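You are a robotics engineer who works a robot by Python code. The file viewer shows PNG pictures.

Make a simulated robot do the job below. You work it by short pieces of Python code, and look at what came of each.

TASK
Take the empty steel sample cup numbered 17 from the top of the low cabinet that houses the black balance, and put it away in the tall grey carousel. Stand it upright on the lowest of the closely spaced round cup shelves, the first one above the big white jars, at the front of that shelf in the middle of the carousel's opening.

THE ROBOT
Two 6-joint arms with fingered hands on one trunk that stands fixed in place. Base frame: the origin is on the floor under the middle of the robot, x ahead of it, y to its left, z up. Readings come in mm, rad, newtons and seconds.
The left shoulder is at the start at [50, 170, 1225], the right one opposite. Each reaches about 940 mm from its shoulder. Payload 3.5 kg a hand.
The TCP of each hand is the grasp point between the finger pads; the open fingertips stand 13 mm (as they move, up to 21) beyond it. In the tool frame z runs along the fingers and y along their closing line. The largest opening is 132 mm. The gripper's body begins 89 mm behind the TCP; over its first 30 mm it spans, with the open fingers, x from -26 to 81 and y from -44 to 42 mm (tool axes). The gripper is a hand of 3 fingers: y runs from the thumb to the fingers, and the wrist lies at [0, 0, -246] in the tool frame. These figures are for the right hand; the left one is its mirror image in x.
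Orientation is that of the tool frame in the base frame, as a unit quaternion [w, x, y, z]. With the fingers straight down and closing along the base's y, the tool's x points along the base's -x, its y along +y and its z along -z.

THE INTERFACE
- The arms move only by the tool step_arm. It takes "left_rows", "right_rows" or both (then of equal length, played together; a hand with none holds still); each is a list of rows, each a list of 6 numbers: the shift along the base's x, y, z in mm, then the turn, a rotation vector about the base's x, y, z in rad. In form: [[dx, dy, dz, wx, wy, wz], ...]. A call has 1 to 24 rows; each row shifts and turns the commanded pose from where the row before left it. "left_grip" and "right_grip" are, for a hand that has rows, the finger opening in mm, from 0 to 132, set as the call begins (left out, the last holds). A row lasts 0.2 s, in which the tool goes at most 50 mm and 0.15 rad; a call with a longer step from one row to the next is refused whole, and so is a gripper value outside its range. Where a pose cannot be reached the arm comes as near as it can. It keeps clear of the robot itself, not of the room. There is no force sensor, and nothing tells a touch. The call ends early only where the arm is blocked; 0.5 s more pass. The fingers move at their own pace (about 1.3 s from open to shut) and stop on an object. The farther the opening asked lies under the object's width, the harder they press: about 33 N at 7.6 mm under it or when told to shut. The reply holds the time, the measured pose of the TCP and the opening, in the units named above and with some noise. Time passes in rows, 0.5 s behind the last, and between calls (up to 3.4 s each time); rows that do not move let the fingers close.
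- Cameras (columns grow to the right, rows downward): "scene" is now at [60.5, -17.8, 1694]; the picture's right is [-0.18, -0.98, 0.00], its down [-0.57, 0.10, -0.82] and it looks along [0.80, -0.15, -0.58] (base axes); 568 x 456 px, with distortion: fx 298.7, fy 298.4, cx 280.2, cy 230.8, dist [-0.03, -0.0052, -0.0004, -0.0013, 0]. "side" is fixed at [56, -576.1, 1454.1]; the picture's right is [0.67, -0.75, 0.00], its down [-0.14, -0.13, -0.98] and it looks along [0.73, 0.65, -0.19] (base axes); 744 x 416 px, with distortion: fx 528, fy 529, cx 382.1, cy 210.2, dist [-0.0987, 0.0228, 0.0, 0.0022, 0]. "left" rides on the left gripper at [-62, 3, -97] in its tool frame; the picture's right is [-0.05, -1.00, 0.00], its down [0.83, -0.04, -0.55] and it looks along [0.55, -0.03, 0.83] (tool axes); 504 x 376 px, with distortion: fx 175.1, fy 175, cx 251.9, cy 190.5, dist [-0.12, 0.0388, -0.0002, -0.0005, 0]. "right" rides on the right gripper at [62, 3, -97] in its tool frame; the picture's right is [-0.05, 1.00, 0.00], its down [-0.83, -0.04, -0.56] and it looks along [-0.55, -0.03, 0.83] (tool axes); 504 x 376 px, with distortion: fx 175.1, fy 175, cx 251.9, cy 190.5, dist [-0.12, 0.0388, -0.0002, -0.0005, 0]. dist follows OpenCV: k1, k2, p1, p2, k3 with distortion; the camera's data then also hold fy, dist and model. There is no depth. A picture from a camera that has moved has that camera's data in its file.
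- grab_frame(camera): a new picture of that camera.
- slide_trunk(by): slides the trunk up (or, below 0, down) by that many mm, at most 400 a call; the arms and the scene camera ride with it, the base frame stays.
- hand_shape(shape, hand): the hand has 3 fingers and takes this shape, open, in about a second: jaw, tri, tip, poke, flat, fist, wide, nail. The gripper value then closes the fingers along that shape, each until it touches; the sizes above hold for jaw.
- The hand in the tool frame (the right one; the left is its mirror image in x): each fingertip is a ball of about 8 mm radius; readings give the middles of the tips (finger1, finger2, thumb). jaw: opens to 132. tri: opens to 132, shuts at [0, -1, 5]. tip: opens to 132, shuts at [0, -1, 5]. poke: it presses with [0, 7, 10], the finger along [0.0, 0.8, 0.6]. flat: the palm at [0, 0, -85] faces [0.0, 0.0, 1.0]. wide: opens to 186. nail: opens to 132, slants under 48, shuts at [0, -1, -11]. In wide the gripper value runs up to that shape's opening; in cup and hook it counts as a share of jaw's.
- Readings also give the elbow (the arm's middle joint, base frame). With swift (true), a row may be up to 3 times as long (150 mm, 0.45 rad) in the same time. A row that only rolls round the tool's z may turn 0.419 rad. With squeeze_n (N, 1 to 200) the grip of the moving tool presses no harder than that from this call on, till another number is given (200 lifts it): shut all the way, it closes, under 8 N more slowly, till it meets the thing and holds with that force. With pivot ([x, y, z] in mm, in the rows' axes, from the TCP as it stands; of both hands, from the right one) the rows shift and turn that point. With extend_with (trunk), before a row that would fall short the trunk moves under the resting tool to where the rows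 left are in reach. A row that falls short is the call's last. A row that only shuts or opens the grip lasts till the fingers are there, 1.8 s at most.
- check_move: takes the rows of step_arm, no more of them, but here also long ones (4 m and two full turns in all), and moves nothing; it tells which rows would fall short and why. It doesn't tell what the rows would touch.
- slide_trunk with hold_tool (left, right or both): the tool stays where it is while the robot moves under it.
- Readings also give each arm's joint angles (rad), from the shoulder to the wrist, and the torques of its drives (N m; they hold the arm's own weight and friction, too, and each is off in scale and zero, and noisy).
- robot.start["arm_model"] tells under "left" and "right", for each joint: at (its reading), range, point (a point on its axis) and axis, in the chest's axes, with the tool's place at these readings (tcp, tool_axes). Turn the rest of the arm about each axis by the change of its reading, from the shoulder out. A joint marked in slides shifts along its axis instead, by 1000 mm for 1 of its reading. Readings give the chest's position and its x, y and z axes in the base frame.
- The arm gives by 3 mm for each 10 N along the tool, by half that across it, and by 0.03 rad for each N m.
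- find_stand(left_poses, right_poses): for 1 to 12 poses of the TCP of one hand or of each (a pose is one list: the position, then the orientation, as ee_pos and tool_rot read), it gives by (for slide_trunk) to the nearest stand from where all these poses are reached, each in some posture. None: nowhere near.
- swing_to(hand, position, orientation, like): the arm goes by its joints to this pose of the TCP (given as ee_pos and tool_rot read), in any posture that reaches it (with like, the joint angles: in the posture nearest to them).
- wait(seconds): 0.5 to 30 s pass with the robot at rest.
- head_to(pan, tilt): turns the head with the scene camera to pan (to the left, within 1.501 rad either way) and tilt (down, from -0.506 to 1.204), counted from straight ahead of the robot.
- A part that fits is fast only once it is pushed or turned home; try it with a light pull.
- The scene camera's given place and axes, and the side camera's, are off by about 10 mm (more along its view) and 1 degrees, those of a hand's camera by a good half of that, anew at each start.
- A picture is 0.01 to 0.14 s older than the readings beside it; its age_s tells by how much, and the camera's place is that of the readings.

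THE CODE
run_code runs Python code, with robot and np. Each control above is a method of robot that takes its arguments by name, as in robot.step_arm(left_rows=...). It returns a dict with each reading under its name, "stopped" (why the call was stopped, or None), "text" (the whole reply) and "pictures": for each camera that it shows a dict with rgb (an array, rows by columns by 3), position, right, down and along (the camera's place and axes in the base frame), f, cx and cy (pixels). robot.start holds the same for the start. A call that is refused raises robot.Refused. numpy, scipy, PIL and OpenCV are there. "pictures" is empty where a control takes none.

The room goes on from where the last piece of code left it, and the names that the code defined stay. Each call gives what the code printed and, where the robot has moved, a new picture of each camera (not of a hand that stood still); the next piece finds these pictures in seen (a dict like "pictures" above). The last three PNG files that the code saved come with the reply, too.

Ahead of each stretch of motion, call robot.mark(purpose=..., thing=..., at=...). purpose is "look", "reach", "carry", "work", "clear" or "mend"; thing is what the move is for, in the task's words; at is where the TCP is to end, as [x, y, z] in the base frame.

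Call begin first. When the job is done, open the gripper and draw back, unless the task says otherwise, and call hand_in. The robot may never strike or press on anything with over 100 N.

Request:
begin()

```text
The code runs in /workdir/runs/start0.
time: 0.0
left_ee_pos: [683.7, 169.4, 1215.5]
left_tool_rot: [-0.001, 0.0, 1.0, 0.001]
left_width: 132.2
left_shape: jaw
left_fingertips: [[-12.2, 73.9, 4.6], [11.2, 74.7, 5.3], [-0.4, -75.3, 2.9]]
left_joint angles: [0.0, 1.934, 0.0, 0.257, 0.0, -1.934, 1.571]
left_joint torques: [-0.82, 13.47, 0.02, 10.75, -0.05, 0.09, -0.25]
left_elbow: [590.7, 173.2, 1427.9]
right_ee_pos: [563.1, -168.8, 1219.0]
right_tool_rot: [0.0, 0.0, 1.0, 0.0]
right_width: 132.0
right_shape: jaw
right_fingertips: [[12.3, 73.9, 4.5], [-11.8, 73.8, 5.3], [-0.5, -75.3, 3.8]]
right_joint angles: [0.0, 2.011, 0.0, 0.145, 0.0, -2.011, -1.571]
right_joint torques: [-0.13, 12.23, -0.07, 10.07, 0.09, 0.03, -0.14]
right_elbow: [470.5, -173.4, 1423.2]
trunk travel left (down, up): [-710.0, 0.0]
chest position: [1.9, -1.2, 1224.6]
chest axes: [[1.0, 0.0, -0.0011], [0.0, 1.0, 0.0], [0.0011, 0.0, 1.0]]
head pan, tilt: [-0.178, 0.614]
at 0 s; pictures: scene, right, left, side
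```

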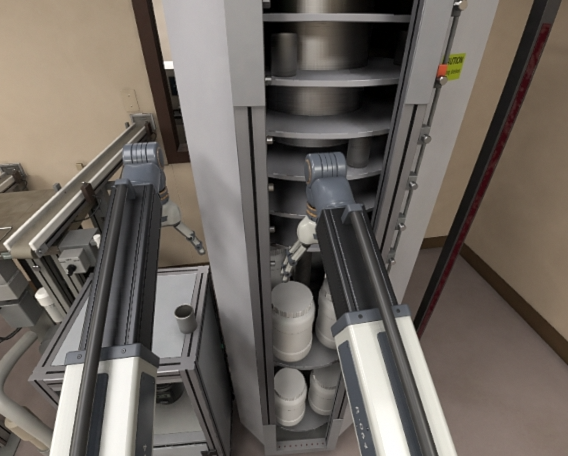

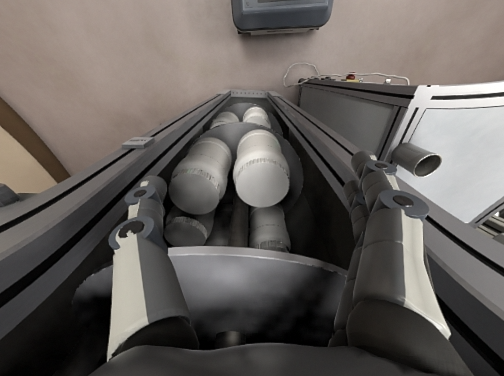

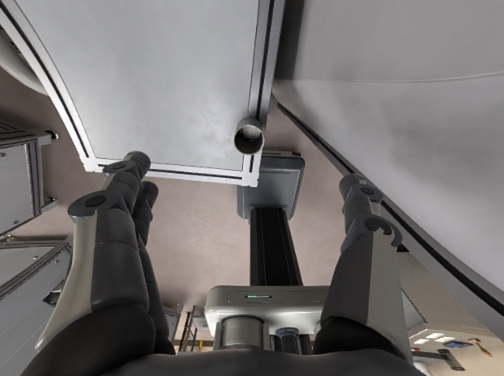

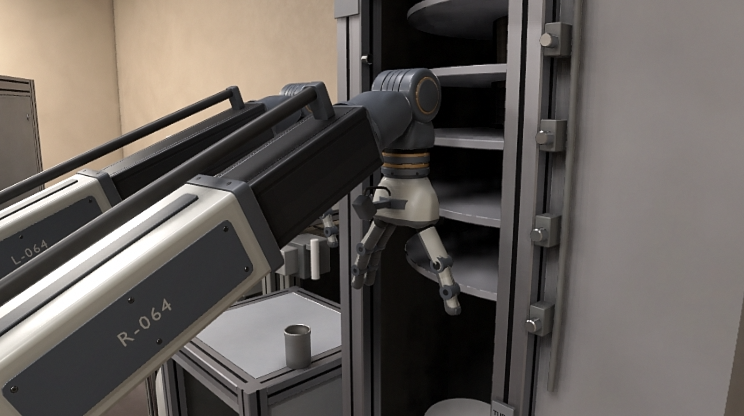

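```python
import json, cv2
from PIL import Image
print({k:(v if k not in('pictures',) else '...') for k,v in robot.start.items()})
P=robot.start['pictures']
for k,v in P.items():
    print(k,{a:(b if a!='rgb' else b.shape) for a,b in v.items()})
def up(img,name,box=None,s=3):
    if box: img=img[box[1]:box[3],box[0]:box[2]]
    Image.fromarray(cv2.resize(img,None,fx=s,fy=s,interpolation=cv2.INTER_CUBIC)).save(name)
up(P['scene']['rgb'],'a.png',s=2.5)
up(P['side']['rgb'],'b.png',s=2)
up(P['right']['rgb'],'c.png',s=2.5)
```

```text
{'stopped': None, 'text': 'time: 0.0\nleft_ee_pos: [683.7, 169.4, 1215.5]\nleft_tool_rot: [-0.001, 0.0, 1.0, 0.001]\nleft_width: 132.2\nleft_shape: jaw\nleft_fingertips: [[-12.2, 73.9, 4.6], [11.2, 74.7, 5.3], [-0.4, -75.3, 2.9]]\nleft_joint angles: [0.0, 1.934, 0.0, 0.257, 0.0, -1.934, 1.571]\nleft_joint torques: [-0.82, 13.47, 0.02, 10.75, -0.05, 0.09, -0.25]\nleft_elbow: [590.7, 173.2, 1427.9]\nright_ee_pos: [563.1, -168.8, 1219.0]\nright_tool_rot: [0.0, 0.0, 1.0, 0.0]\nright_width: 132.0\nright_shape: jaw\nright_fingertips: [[12.3, 73.9, 4.5], [-11.8, 73.8, 5.3], [-0.5, -75.3, 3.8]]\nright_joint angles: [0.0, 2.011, 0.0, 0.145, 0.0, -2.011, -1.571]\nright_joint torques: [-0.13, 12.23, -0.07, 10.07, 0.09, 0.03, -0.14]\nright_elbow: [470.5, -173.4, 1423.2]\ntrunk travel left (down, up): [-710.0, 0.0]\nchest position: [1.9, -1.2, 1224.6]\nchest axes: [[1.0, 0.0, -0.0011], [0.0, 1.0, 0.0], [0.0011, 0.0, 1.0]]\nhead pan, tilt: [-0.178, 0.614]', 'time': 0.0, 'left_ee_pos': [683.7, 169.4, 1215.5], 'left_tool_rot': [-0.001, 0.0, 1.0, 0.001], 'left_width': 132.2, 'left_shape': 'jaw', 'left_fingertips': [[-12.2, 73.9, 4.6], [11.2, 74.7, 5.3], [-0.4, -75.3, 2.9]], 'left_joint angles': [0.0, 1.934, 0.0, 0.257, 0.0, -1.934, 1.571], 'left_joint torques':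 [-0.82, 13.47, 0.02, 10.75, -0.05, 0.09, -0.25], 'left_elbow': [590.7, 173.2, 1427.9], 'right_ee_pos': [563.1, -168.8, 1219.0], 'right_tool_rot': [0.0, 0.0, 1.0, 0.0], 'right_width': 132.0, 'right_shape': 'jaw', 'right_fingertips': [[12.3, 73.9, 4.5], [-11.8, 73.8, 5.3], [-0.5, -75.3, 3.8]], 'right_joint angles': [0.0, 2.011, 0.0, 0.145, 0.0, -2.011, -1.571], 'right_joint torques': [-0.13, 12.23, -0.07, 10.07, 0.09, 0.03, -0.14], 'right_elbow': [470.5, -173.4, 1423.2], 'trunk travel left (down, up)': [-710.0, 0.0], 'chest position': [1.9, -1.2, 1224.6], 'chest axes': [[1.0, 0.0, -0.0011], [0.0, 1.0, 0.0], [0.0011, 0.0, 1.0]], 'head pan, tilt': [-0.178, 0.614], 'pictures': '...', 'arm_model': {'left': {'at': [0.0, 1.9333, 0.0, 0.25639, 0.0, -1.9333, 1.5708], 'range': [[-1.8675, 1.8675], [0.66323, 2.40855], [0.0, 0.0], [0.0, 0.27925], [-2.86234, 2.86234], [-2.00713, 2.00713], [-3.00197, 3.00197]], 'point': [[48.8, 170.0, -129.2], [48.7, 170.0, 0.8], [329.1, 170.0, 107.5], [587.4, 170.0, 205.8], [587.4, 170.0, 205.8], [680.8, 170.0, 241.4], [680.9, 170.0, 176.4]], 'axis': [[-0.0011, 0.0, 1.0], [0.0, -1.0, 0.0], [0.0, 0.0, 0.0], [0.9346, 0.0, 0.3557], [-0.9346, 0.0, -0.3557], [0.0, -1.0, 0.0], [-0.0011, 0.0, 1.0]], 'slides': [False, False, False, True, False, False, False], 'tcp': [681.1, 170.0, -5.0], 'tool_axes': [[-1.0, 0.0, -0.0011], [0.0, 1.0, 0.0], [0.0011, 0.0, -1.0]]}, 'right': {'at': [0.0, 2.01132, 0.0, 0.14539, 0.0, -2.0101, -1.5708], 'range': [[-1.8675, 1.8675], [0.66323, 2.40855], [0.0, 0.0], [0.0, 0.27925], [-2.86234, 2.86234], [-2.00713, 2.00713], [-3.00197, 3.00197]], 'point': [[48.8, -170.0, -129.2], [48.7, -170.0, 0.8], [319.9, -170.0, 129.0], [469.5, -170.0, 199.7], [469.5, -170.0, 199.7], [559.9, -170.0, 242.5], [560.0, -170.0, 177.5]], 'axis': [[0.0011,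 0.0, -1.0], [0.0, -1.0, 0.0], [0.0, 0.0, 0.0], [0.9041, 0.0, 0.4274], [0.9041, 0.0, 0.4274], [0.0, -1.0, 0.0], [0.0023, 0.0, -1.0]], 'slides': [False, False, False, True, False, False, False], 'tcp': [560.5, -170.0, -3.9], 'tool_axes': [[-1.0, 0.0001, -0.0023], [0.0001, 1.0, 0.0], [0.0023, 0.0, -1.0]]}}}
scene {'position': array([  60.5,  -17.8, 1694. ]), 'right': array([-1.777e-01, -9.841e-01,  2.000e-04]), 'down': array([-0.5684,  0.1025, -0.8163]), 'along': array([ 0.8033, -0.1451, -0.5776]), 'f': 298.7, 'cx': 280.2, 'cy': 230.8, 'fy': 298.4, 'dist': array([-0.03  , -0.0052, -0.0004, -0.0013,  0.    ]), 'model': 'radial', 'age_s': 0.039, 'rgb': (456, 568, 3)}
right {'position': array([ 500.4, -168.4, 1315.4]), 'right': array([5.200e-02, 9.986e-01, 4.000e-04]), 'down': array([ 0.8305, -0.0435,  0.5552]), 'along': array([ 0.5545, -0.0286, -0.8317]), 'f': 175.1, 'cx': 251.9, 'cy': 190.5, 'fy': 175.0, 'dist': array([-0.12  ,  0.0388, -0.0002, -0.0005,  0.    ]), 'model': 'radial', 'age_s': 0.024, 'rgb': (376, 504, 3)}
left {'position': array([ 745.8,  175. , 1315.1]), 'right': array([ 5.300e-02, -9.986e-01, -1.000e-04]), 'down': array([-0.8304, -0.0441,  0.5553]), 'along': array([-0.5546, -0.0294, -0.8316]), 'f': 175.1, 'cx': 251.9, 'cy': 190.5, 'fy': 175.0, 'dist': array([-0.12  ,  0.0388, -0.0002, -0.0005,  0.    ]), 'model': 'radial', 'age_s': 0.028, 'rgb': (376, 504, 3)}
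side {'position': array([  56. , -576.1, 1454.1]), 'right': array([ 0.6661, -0.7459,  0.    ]), 'down': array([-0.1443, -0.1289, -0.9811]), 'along': array([ 0.7318,  0.6535, -0.1935]), 'f': 528.0, 'cx': 382.1, 'cy': 210.2, 'fy': 529.0, 'dist': array([-0.0987,  0.0228,  0.    ,  0.0022,  0.    ]), 'model': 'radial', 'age_s': 0.025, 'rgb': (416, 744, 3)}
at 0 s; pictures: a.png, b.png, c.png
```

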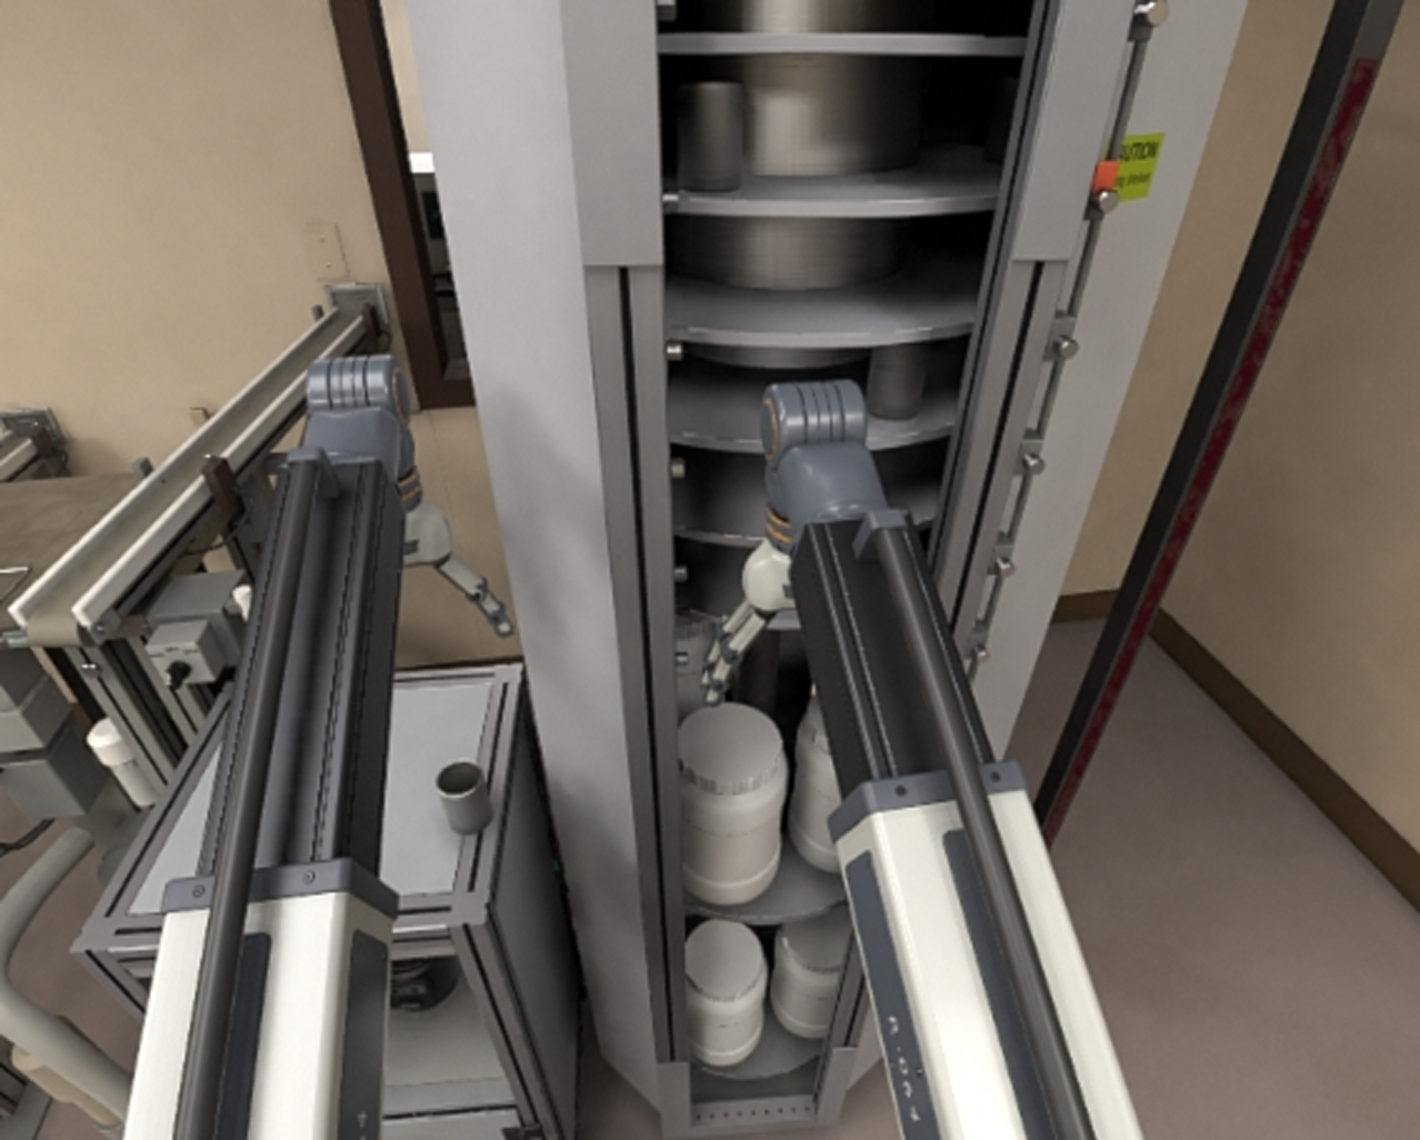

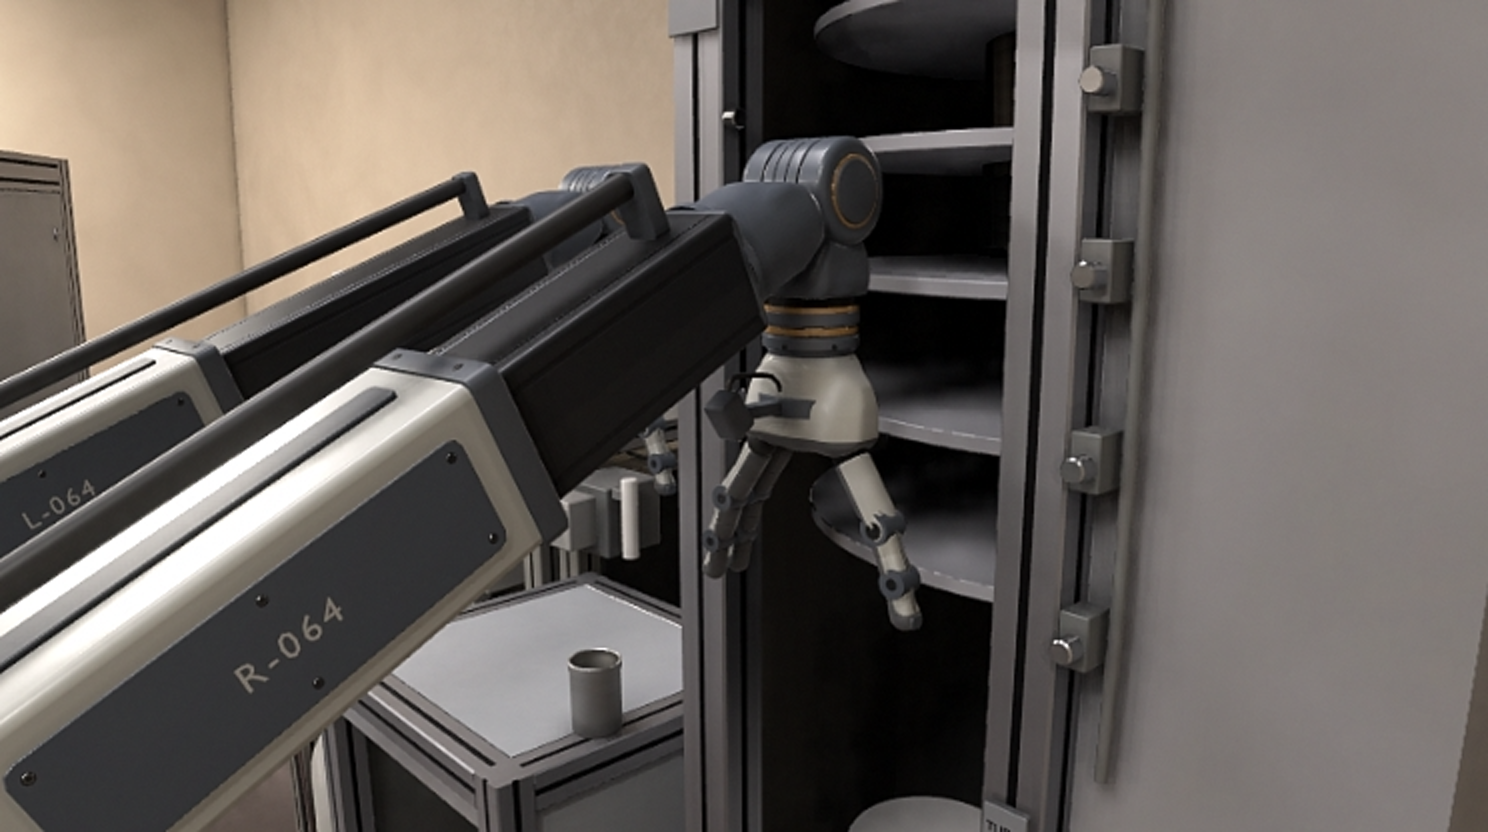

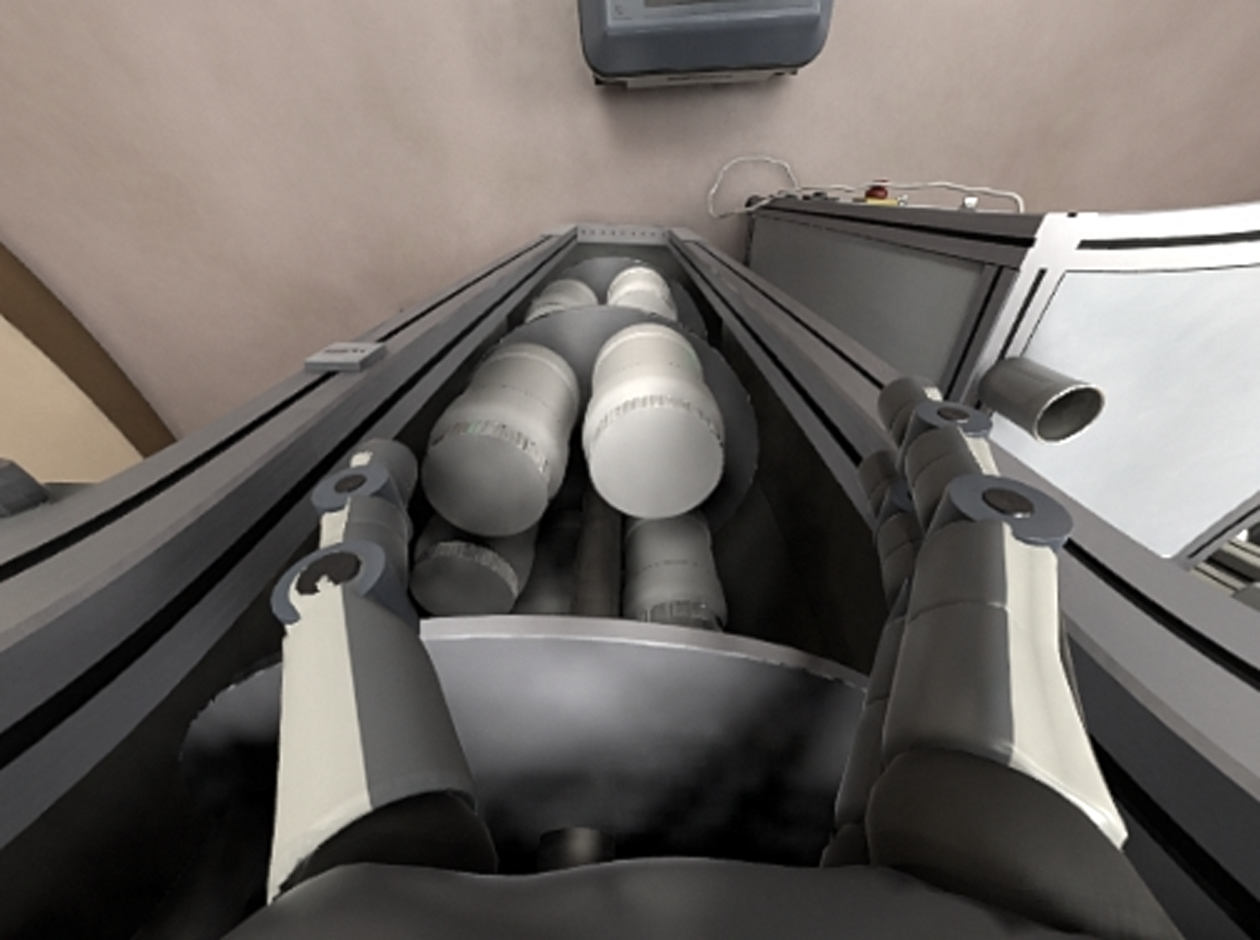

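```python
def Kof(c): return np.array([[c['f'],0,c['cx']],[0,c.get('fy',c['f']),c['cy']],[0,0,1.]])
def Rof(c): 
    R=np.array([c['right'],c['down'],c['along']],float)
    u,s,vt=np.linalg.svd(R); return u@vt
def ray(c,u,v):
    p=cv2.undistortPointsIter(np.array([[[u,v]]],float),Kof(c),np.array(c['dist'],float),None,None,(3,100,1e-9))[0,0]
    d=Rof(c).T@np.array([p[0],p[1],1.]); return np.array(c['position'],float),d/np.linalg.norm(d)
def proj(c,X):
    X=np.atleast_2d(np.array(X,float)); Y=(X-c['position'])@Rof(c).T
    p,_=cv2.projectPoints(Y,np.zeros(3),np.zeros(3),Kof(c),np.array(c['dist'],float)); return p[:,0]
def tri(rs):
    A=np.zeros((3,3));b=np.zeros(3)
    for o,d in rs:
        M=np.eye(3)-np.outer(d,d);A+=M;b+=M@o
    X=np.linalg.solve(A,b)
    return X,[round(float(np.linalg.norm(np.cross(X-o,d))),1) for o,d in rs]
def onz(c,u,v,z):
    o,d=ray(c,u,v); return o+d*(z-o[2])/d[2]
def crop(c,box,s,gamma=1,grid=10):
    img=c['rgb'][box[1]:box[3],box[0]:box[2]]
    img=(255*(img/255.)**gamma).astype(np.uint8)
    im=cv2.resize(img,None,fx=s,fy=s,interpolation=cv2.INTER_CUBIC)
    if grid:
        for x in range(-(-box[0]//grid)*grid,box[2],grid):
            X=int((x-box[0]+.5)*s); cv2.line(im,(X,0),(X,8),(255,255,0),1); cv2.putText(im,str(x),(X-10,20),0,.35,(255,255,0),1)
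        for y in range(-(-box[1]//grid)*grid,box[3],grid):
            Y=int((y-box[1]+.5)*s); cv2.line(im,(0,Y),(8,Y),(255,255,0),1); cv2.putText(im,str(y),(10,Y+4),0,.35,(255,255,0),1)
    return im
def save(im,n): Image.fromarray(im).save(n)
a=crop(P['scene'],(160,290,220,350),10,.8);b=crop(P['side'],(268,315,328,375),10,.8)
c=crop(P['left'],(220,105,280,165),10,.8);d=crop(P['right'],(385,130,445,190),10,.8)
save(np.vstack([np.hstack([a,b]),np.hstack([c,d])]),'a.png')
save(crop(P['scene'],(240,90,420,320),5,.6),'b.png')
save(crop(P['side'],(330,130,560,416),4,.6),'c.png')
```

```text
at 0 s; pictures: a.png, b.png, c.png
```

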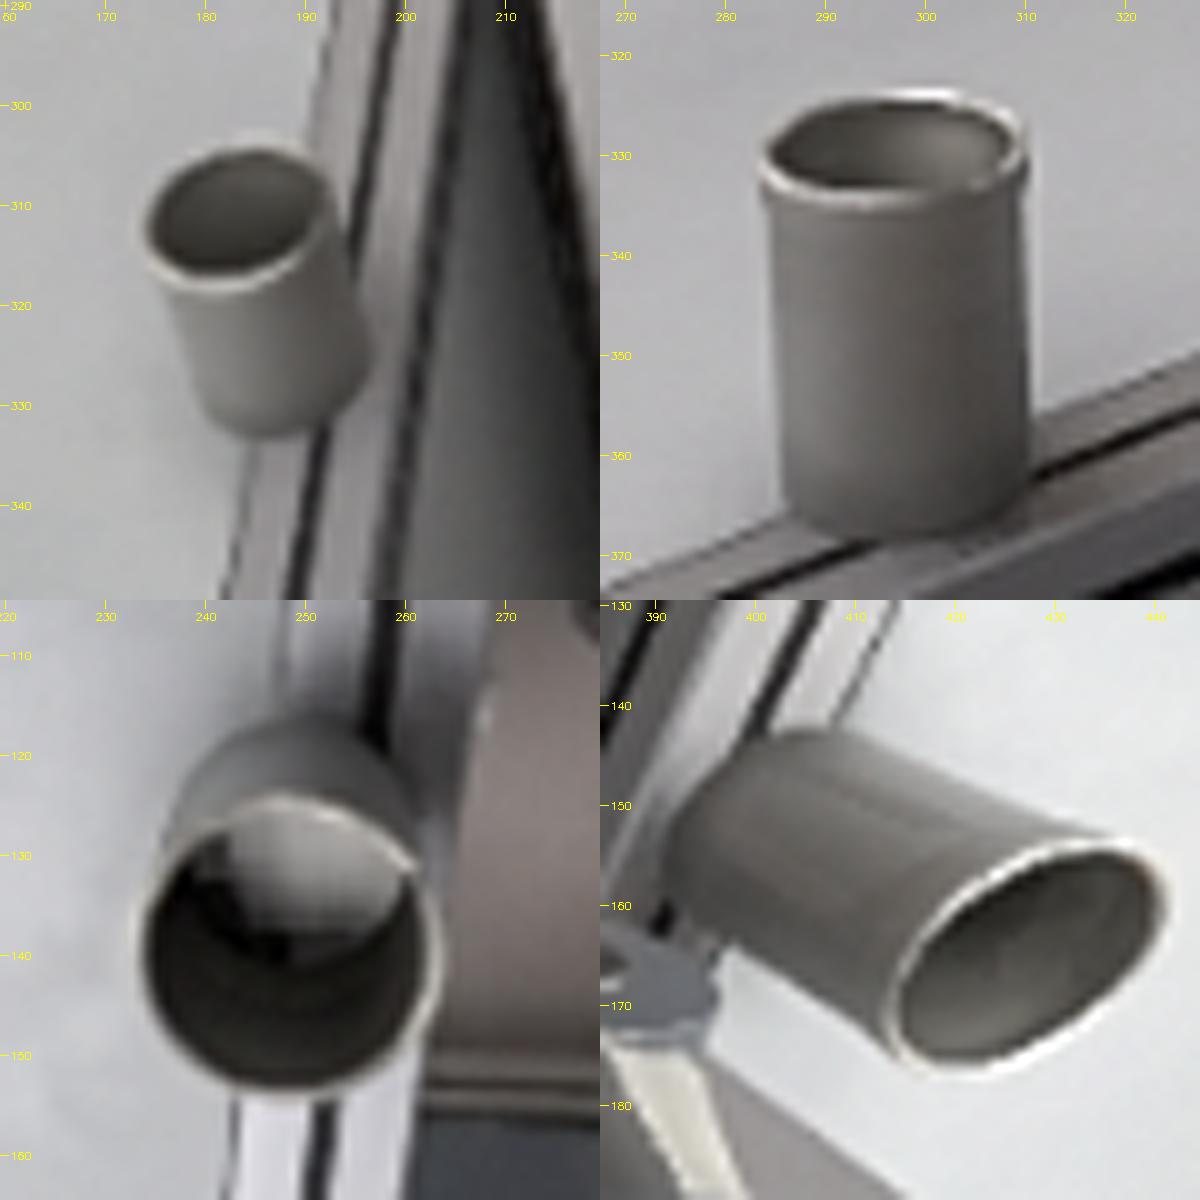

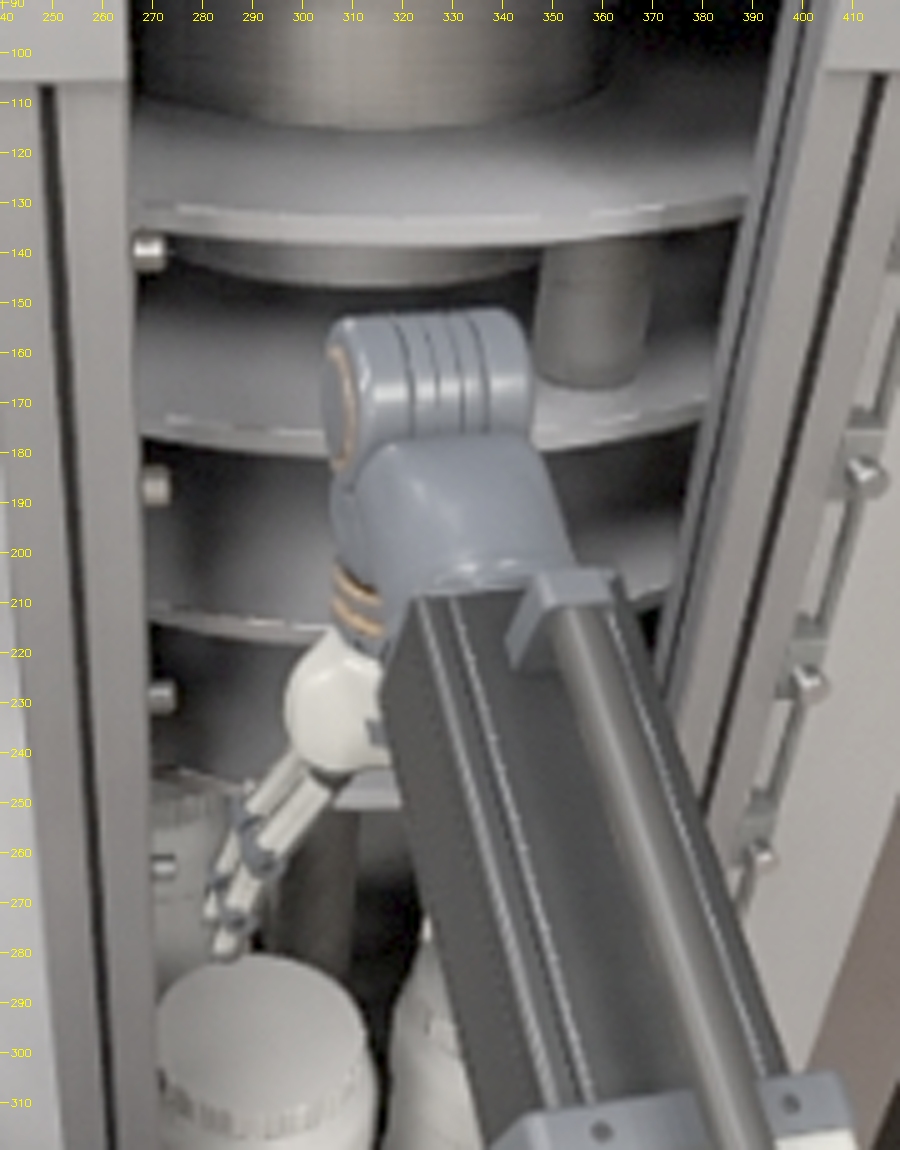

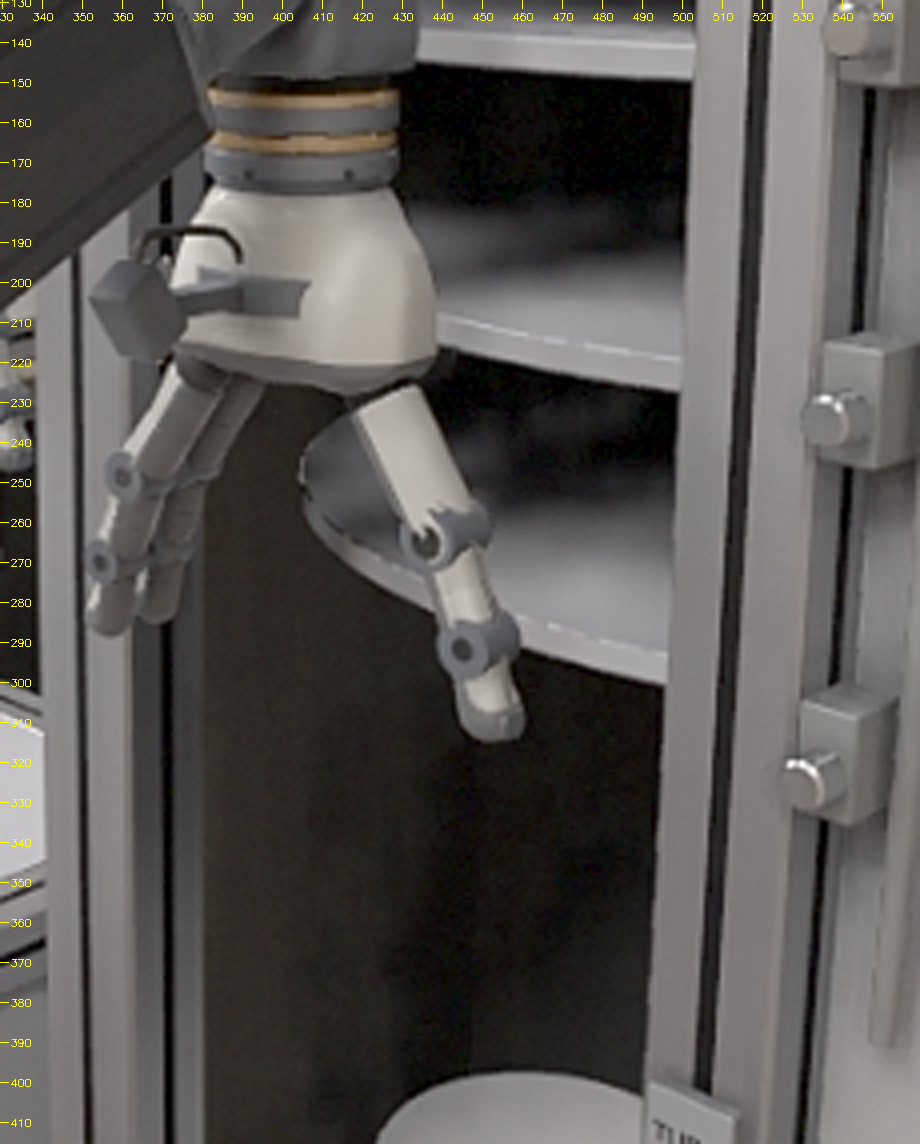

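```python
S,D,L,Rr=P['scene'],P['side'],P['left'],P['right']
rs=[ray(S,183.2,311),ray(D,296.8,329.3),ray(L,248.3,139.3),ray(Rr,427.3,165.3)]
print(tri(rs)); print(tri(rs[2:])); print(tri(rs[:2])); print(tri([rs[0],rs[2]]));print(tri([rs[1],rs[2]]))
rs=[ray(S,187.5,326.3),ray(D,298.3,362.5),ray(L,249,128),ray(Rr,403,152.5)]
print(tri(rs)); print(tri(rs[2:]))
from scipy.spatial.transform import Rotation as Rot
def Rq(q): return Rot.from_quat([q[1],q[2],q[3],q[0]]).as_matrix()
st=robot.start
for h in('left','right'):
    T=np.array(st[h+'_ee_pos'])+np.array(st[h+'_fingertips'])@Rq(st[h+'_tool_rot']).T
    print(h,T,'\nscene',proj(S,T),'\nside',proj(D,T),'\nown',proj(P[h],T))
save(crop(L,(0,0,504,376),2.8,.8,20),'a.png')
save(crop(Rr,(60,60,460,376),3.5,.6,20),'b.png')
save(crop(S,(0,230,260,456),5,.7,10),'c.png')
```

```text
(array([ 651.89763435,  167.17432235, 1030.25392408]), [15.3, 8.7, 10.3, 2.1])
(array([ 654.19356067,  176.36799829, 1021.50096662]), [0.1, 0.1])
(array([ 628.6858461 ,  146.07904568, 1051.58104895]), [1.1, 1.1])
(array([ 656.41248539,  165.24444194, 1020.0357051 ]), [11.3, 11.3])
(array([ 655.74253986,  177.85302759, 1031.93333643]), [2.4, 2.4])
(array([652.67479654, 167.93103316, 961.24760392]), [15.5, 7.9, 10.1, 2.7])
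(array([655.24480715, 176.97309173, 952.28970134]), [1.4, 1.4])
left [[ 695.89092342  243.30907658 1211.02341815]
 [ 672.48957182  244.11042818 1210.37182086]
 [ 684.09404861   94.10595139 1212.4486119 ]] 
scene [[134.0296545  254.3786814 ]
 [131.75046649 260.59155173]
 [193.80065791 250.3473968 ]] 
side [[289.56300677 230.52009861]
 [279.94723885 232.81952856]
 [336.59556319 243.79175415]] 
own [[146.13337431 161.60100845]
 [153.94014637 190.04448103]
 [358.39115904 187.46936436]]
right [[ 550.8  -94.9 1214.5]
 [ 574.9  -95.  1213.7]
 [ 563.6 -244.1 1215.2]] 
scene [[275.23563111 276.62258486]
 [273.59751524 269.79023194]
 [335.83967737 264.88381154]] 
side [[360.74163825 284.40923584]
 [372.71654277 280.75275066]
 [457.07321594 308.37390194]] 
own [[366.85332204 164.22477111]
 [356.45418939 193.49071831]
 [150.72733245 190.69502597]]
at 0 s; pictures: a.png, b.png, c.png
```

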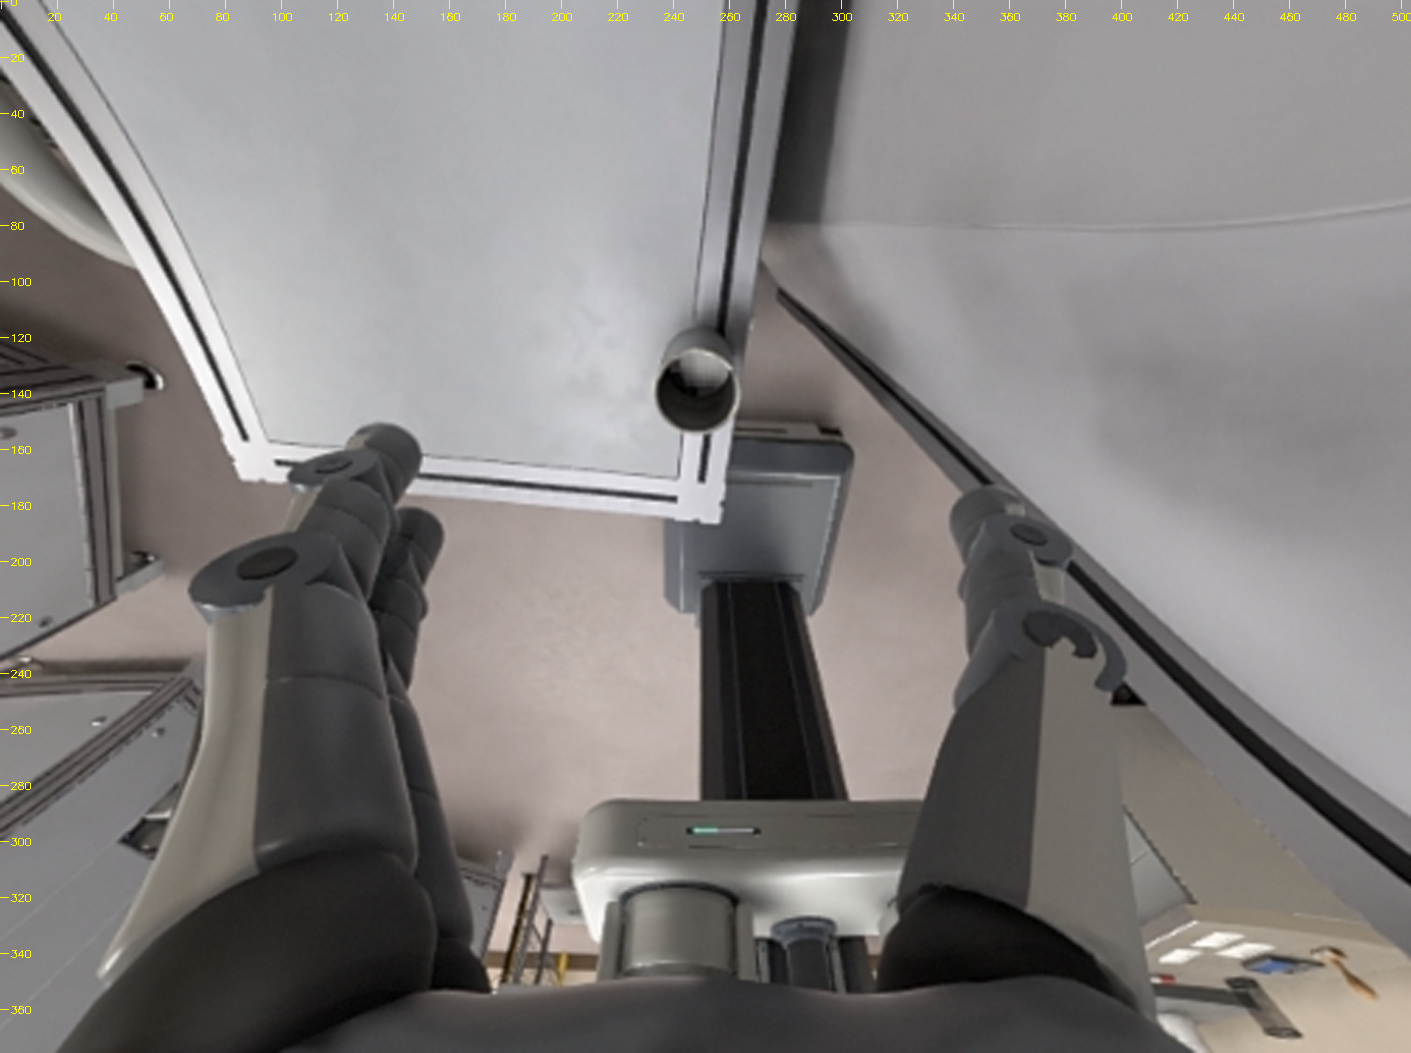

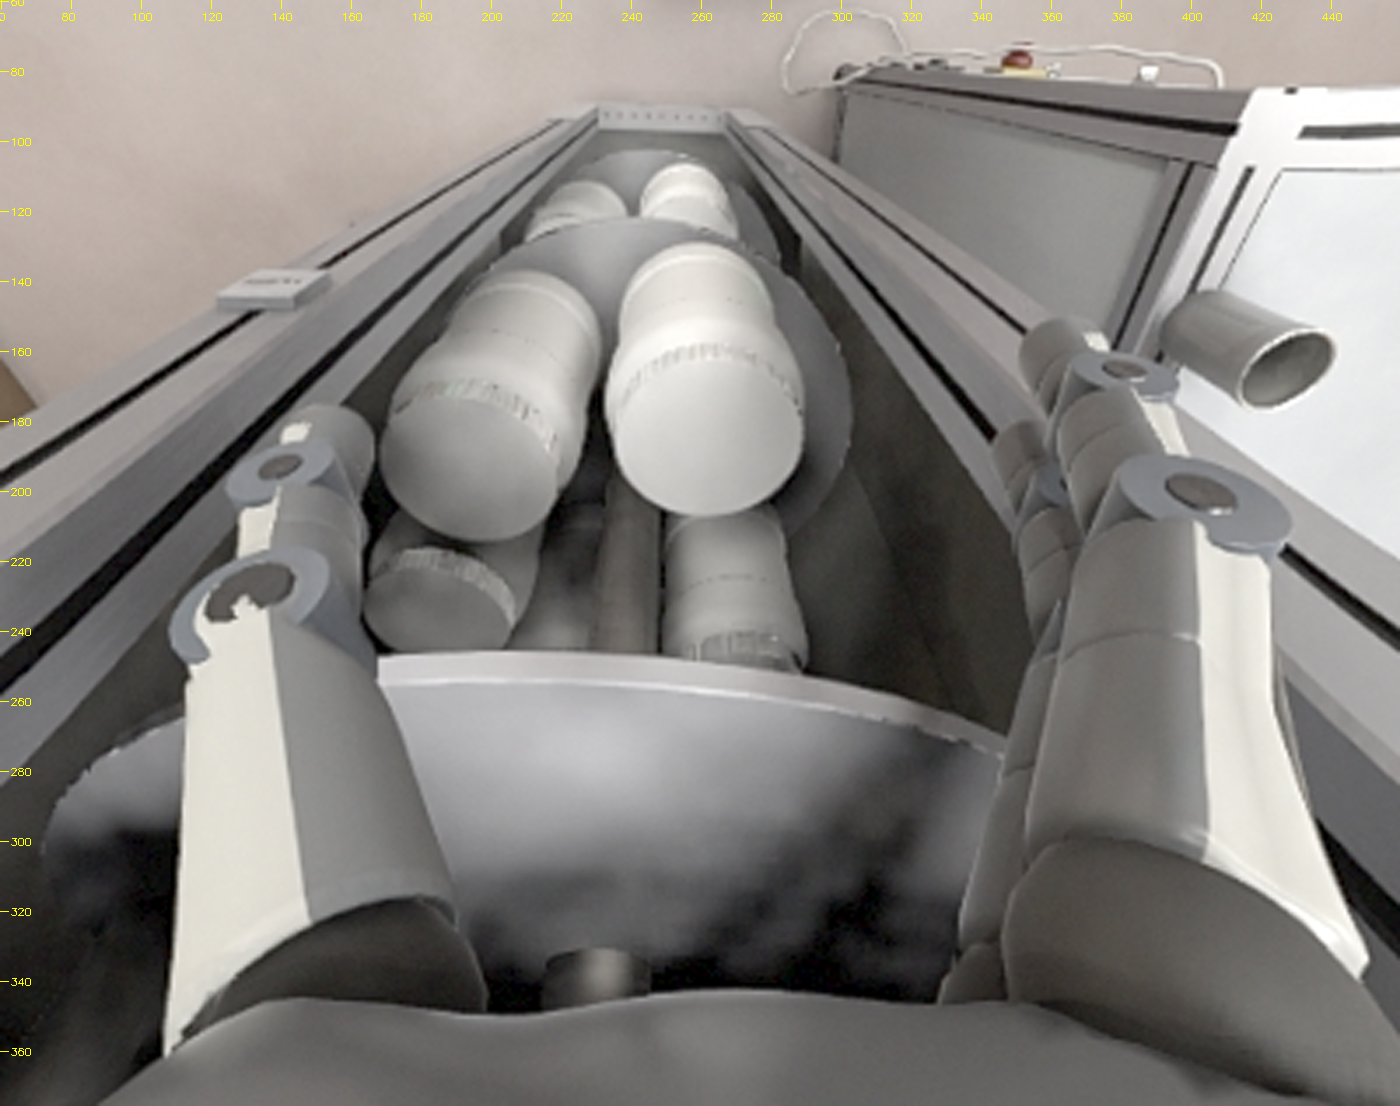

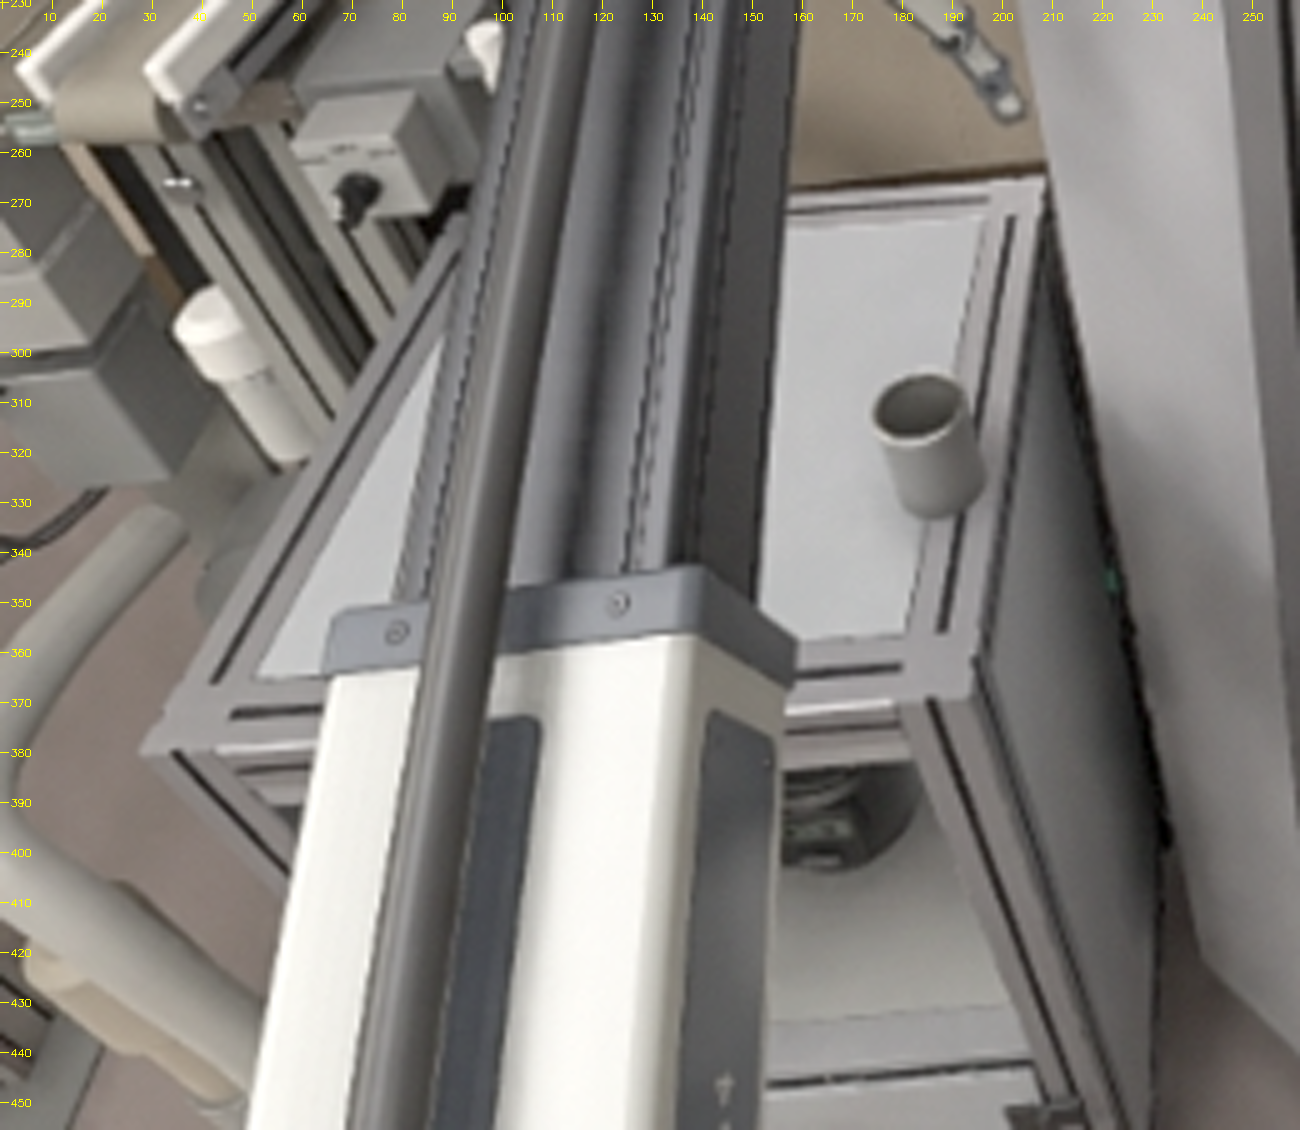

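```python
def tiles(lst,n=3,h=14,s=14,gamma=.7):
    ims=[]
    for c,u,v in lst:
        u=int(u);v=int(v)
        H,W=c['rgb'].shape[:2]
        u=min(max(u,h),W-h);v=min(max(v,h),H-h)
        ims.append(crop(c,(u-h,v-h,u+h,v+h),s,gamma,5))
    while len(ims)%n: ims.append(np.zeros_like(ims[0]))
    return np.vstack([np.hstack(ims[i:i+n]) for i in range(0,len(ims),n)])
save(tiles([(S,201,250),(S,284,275),(D,362,280),(D,453,305),(D,333,238),(S,185,360),(D,253,381),(L,246,174),(Rr,424,105),(S,50,367),(L,92,159),(S,199,271)],4,14,12),'a.png')
save(tiles([(L,137,165),(L,147,192),(L,351,187),(Rr,363,163),(Rr,352,190),(Rr,153,188)],3,22,10),'b.png')
save(crop(S,(220,300,400,456),6,.6),'c.png')
```

```text
at 0 s; pictures: a.png, b.png, c.png
```

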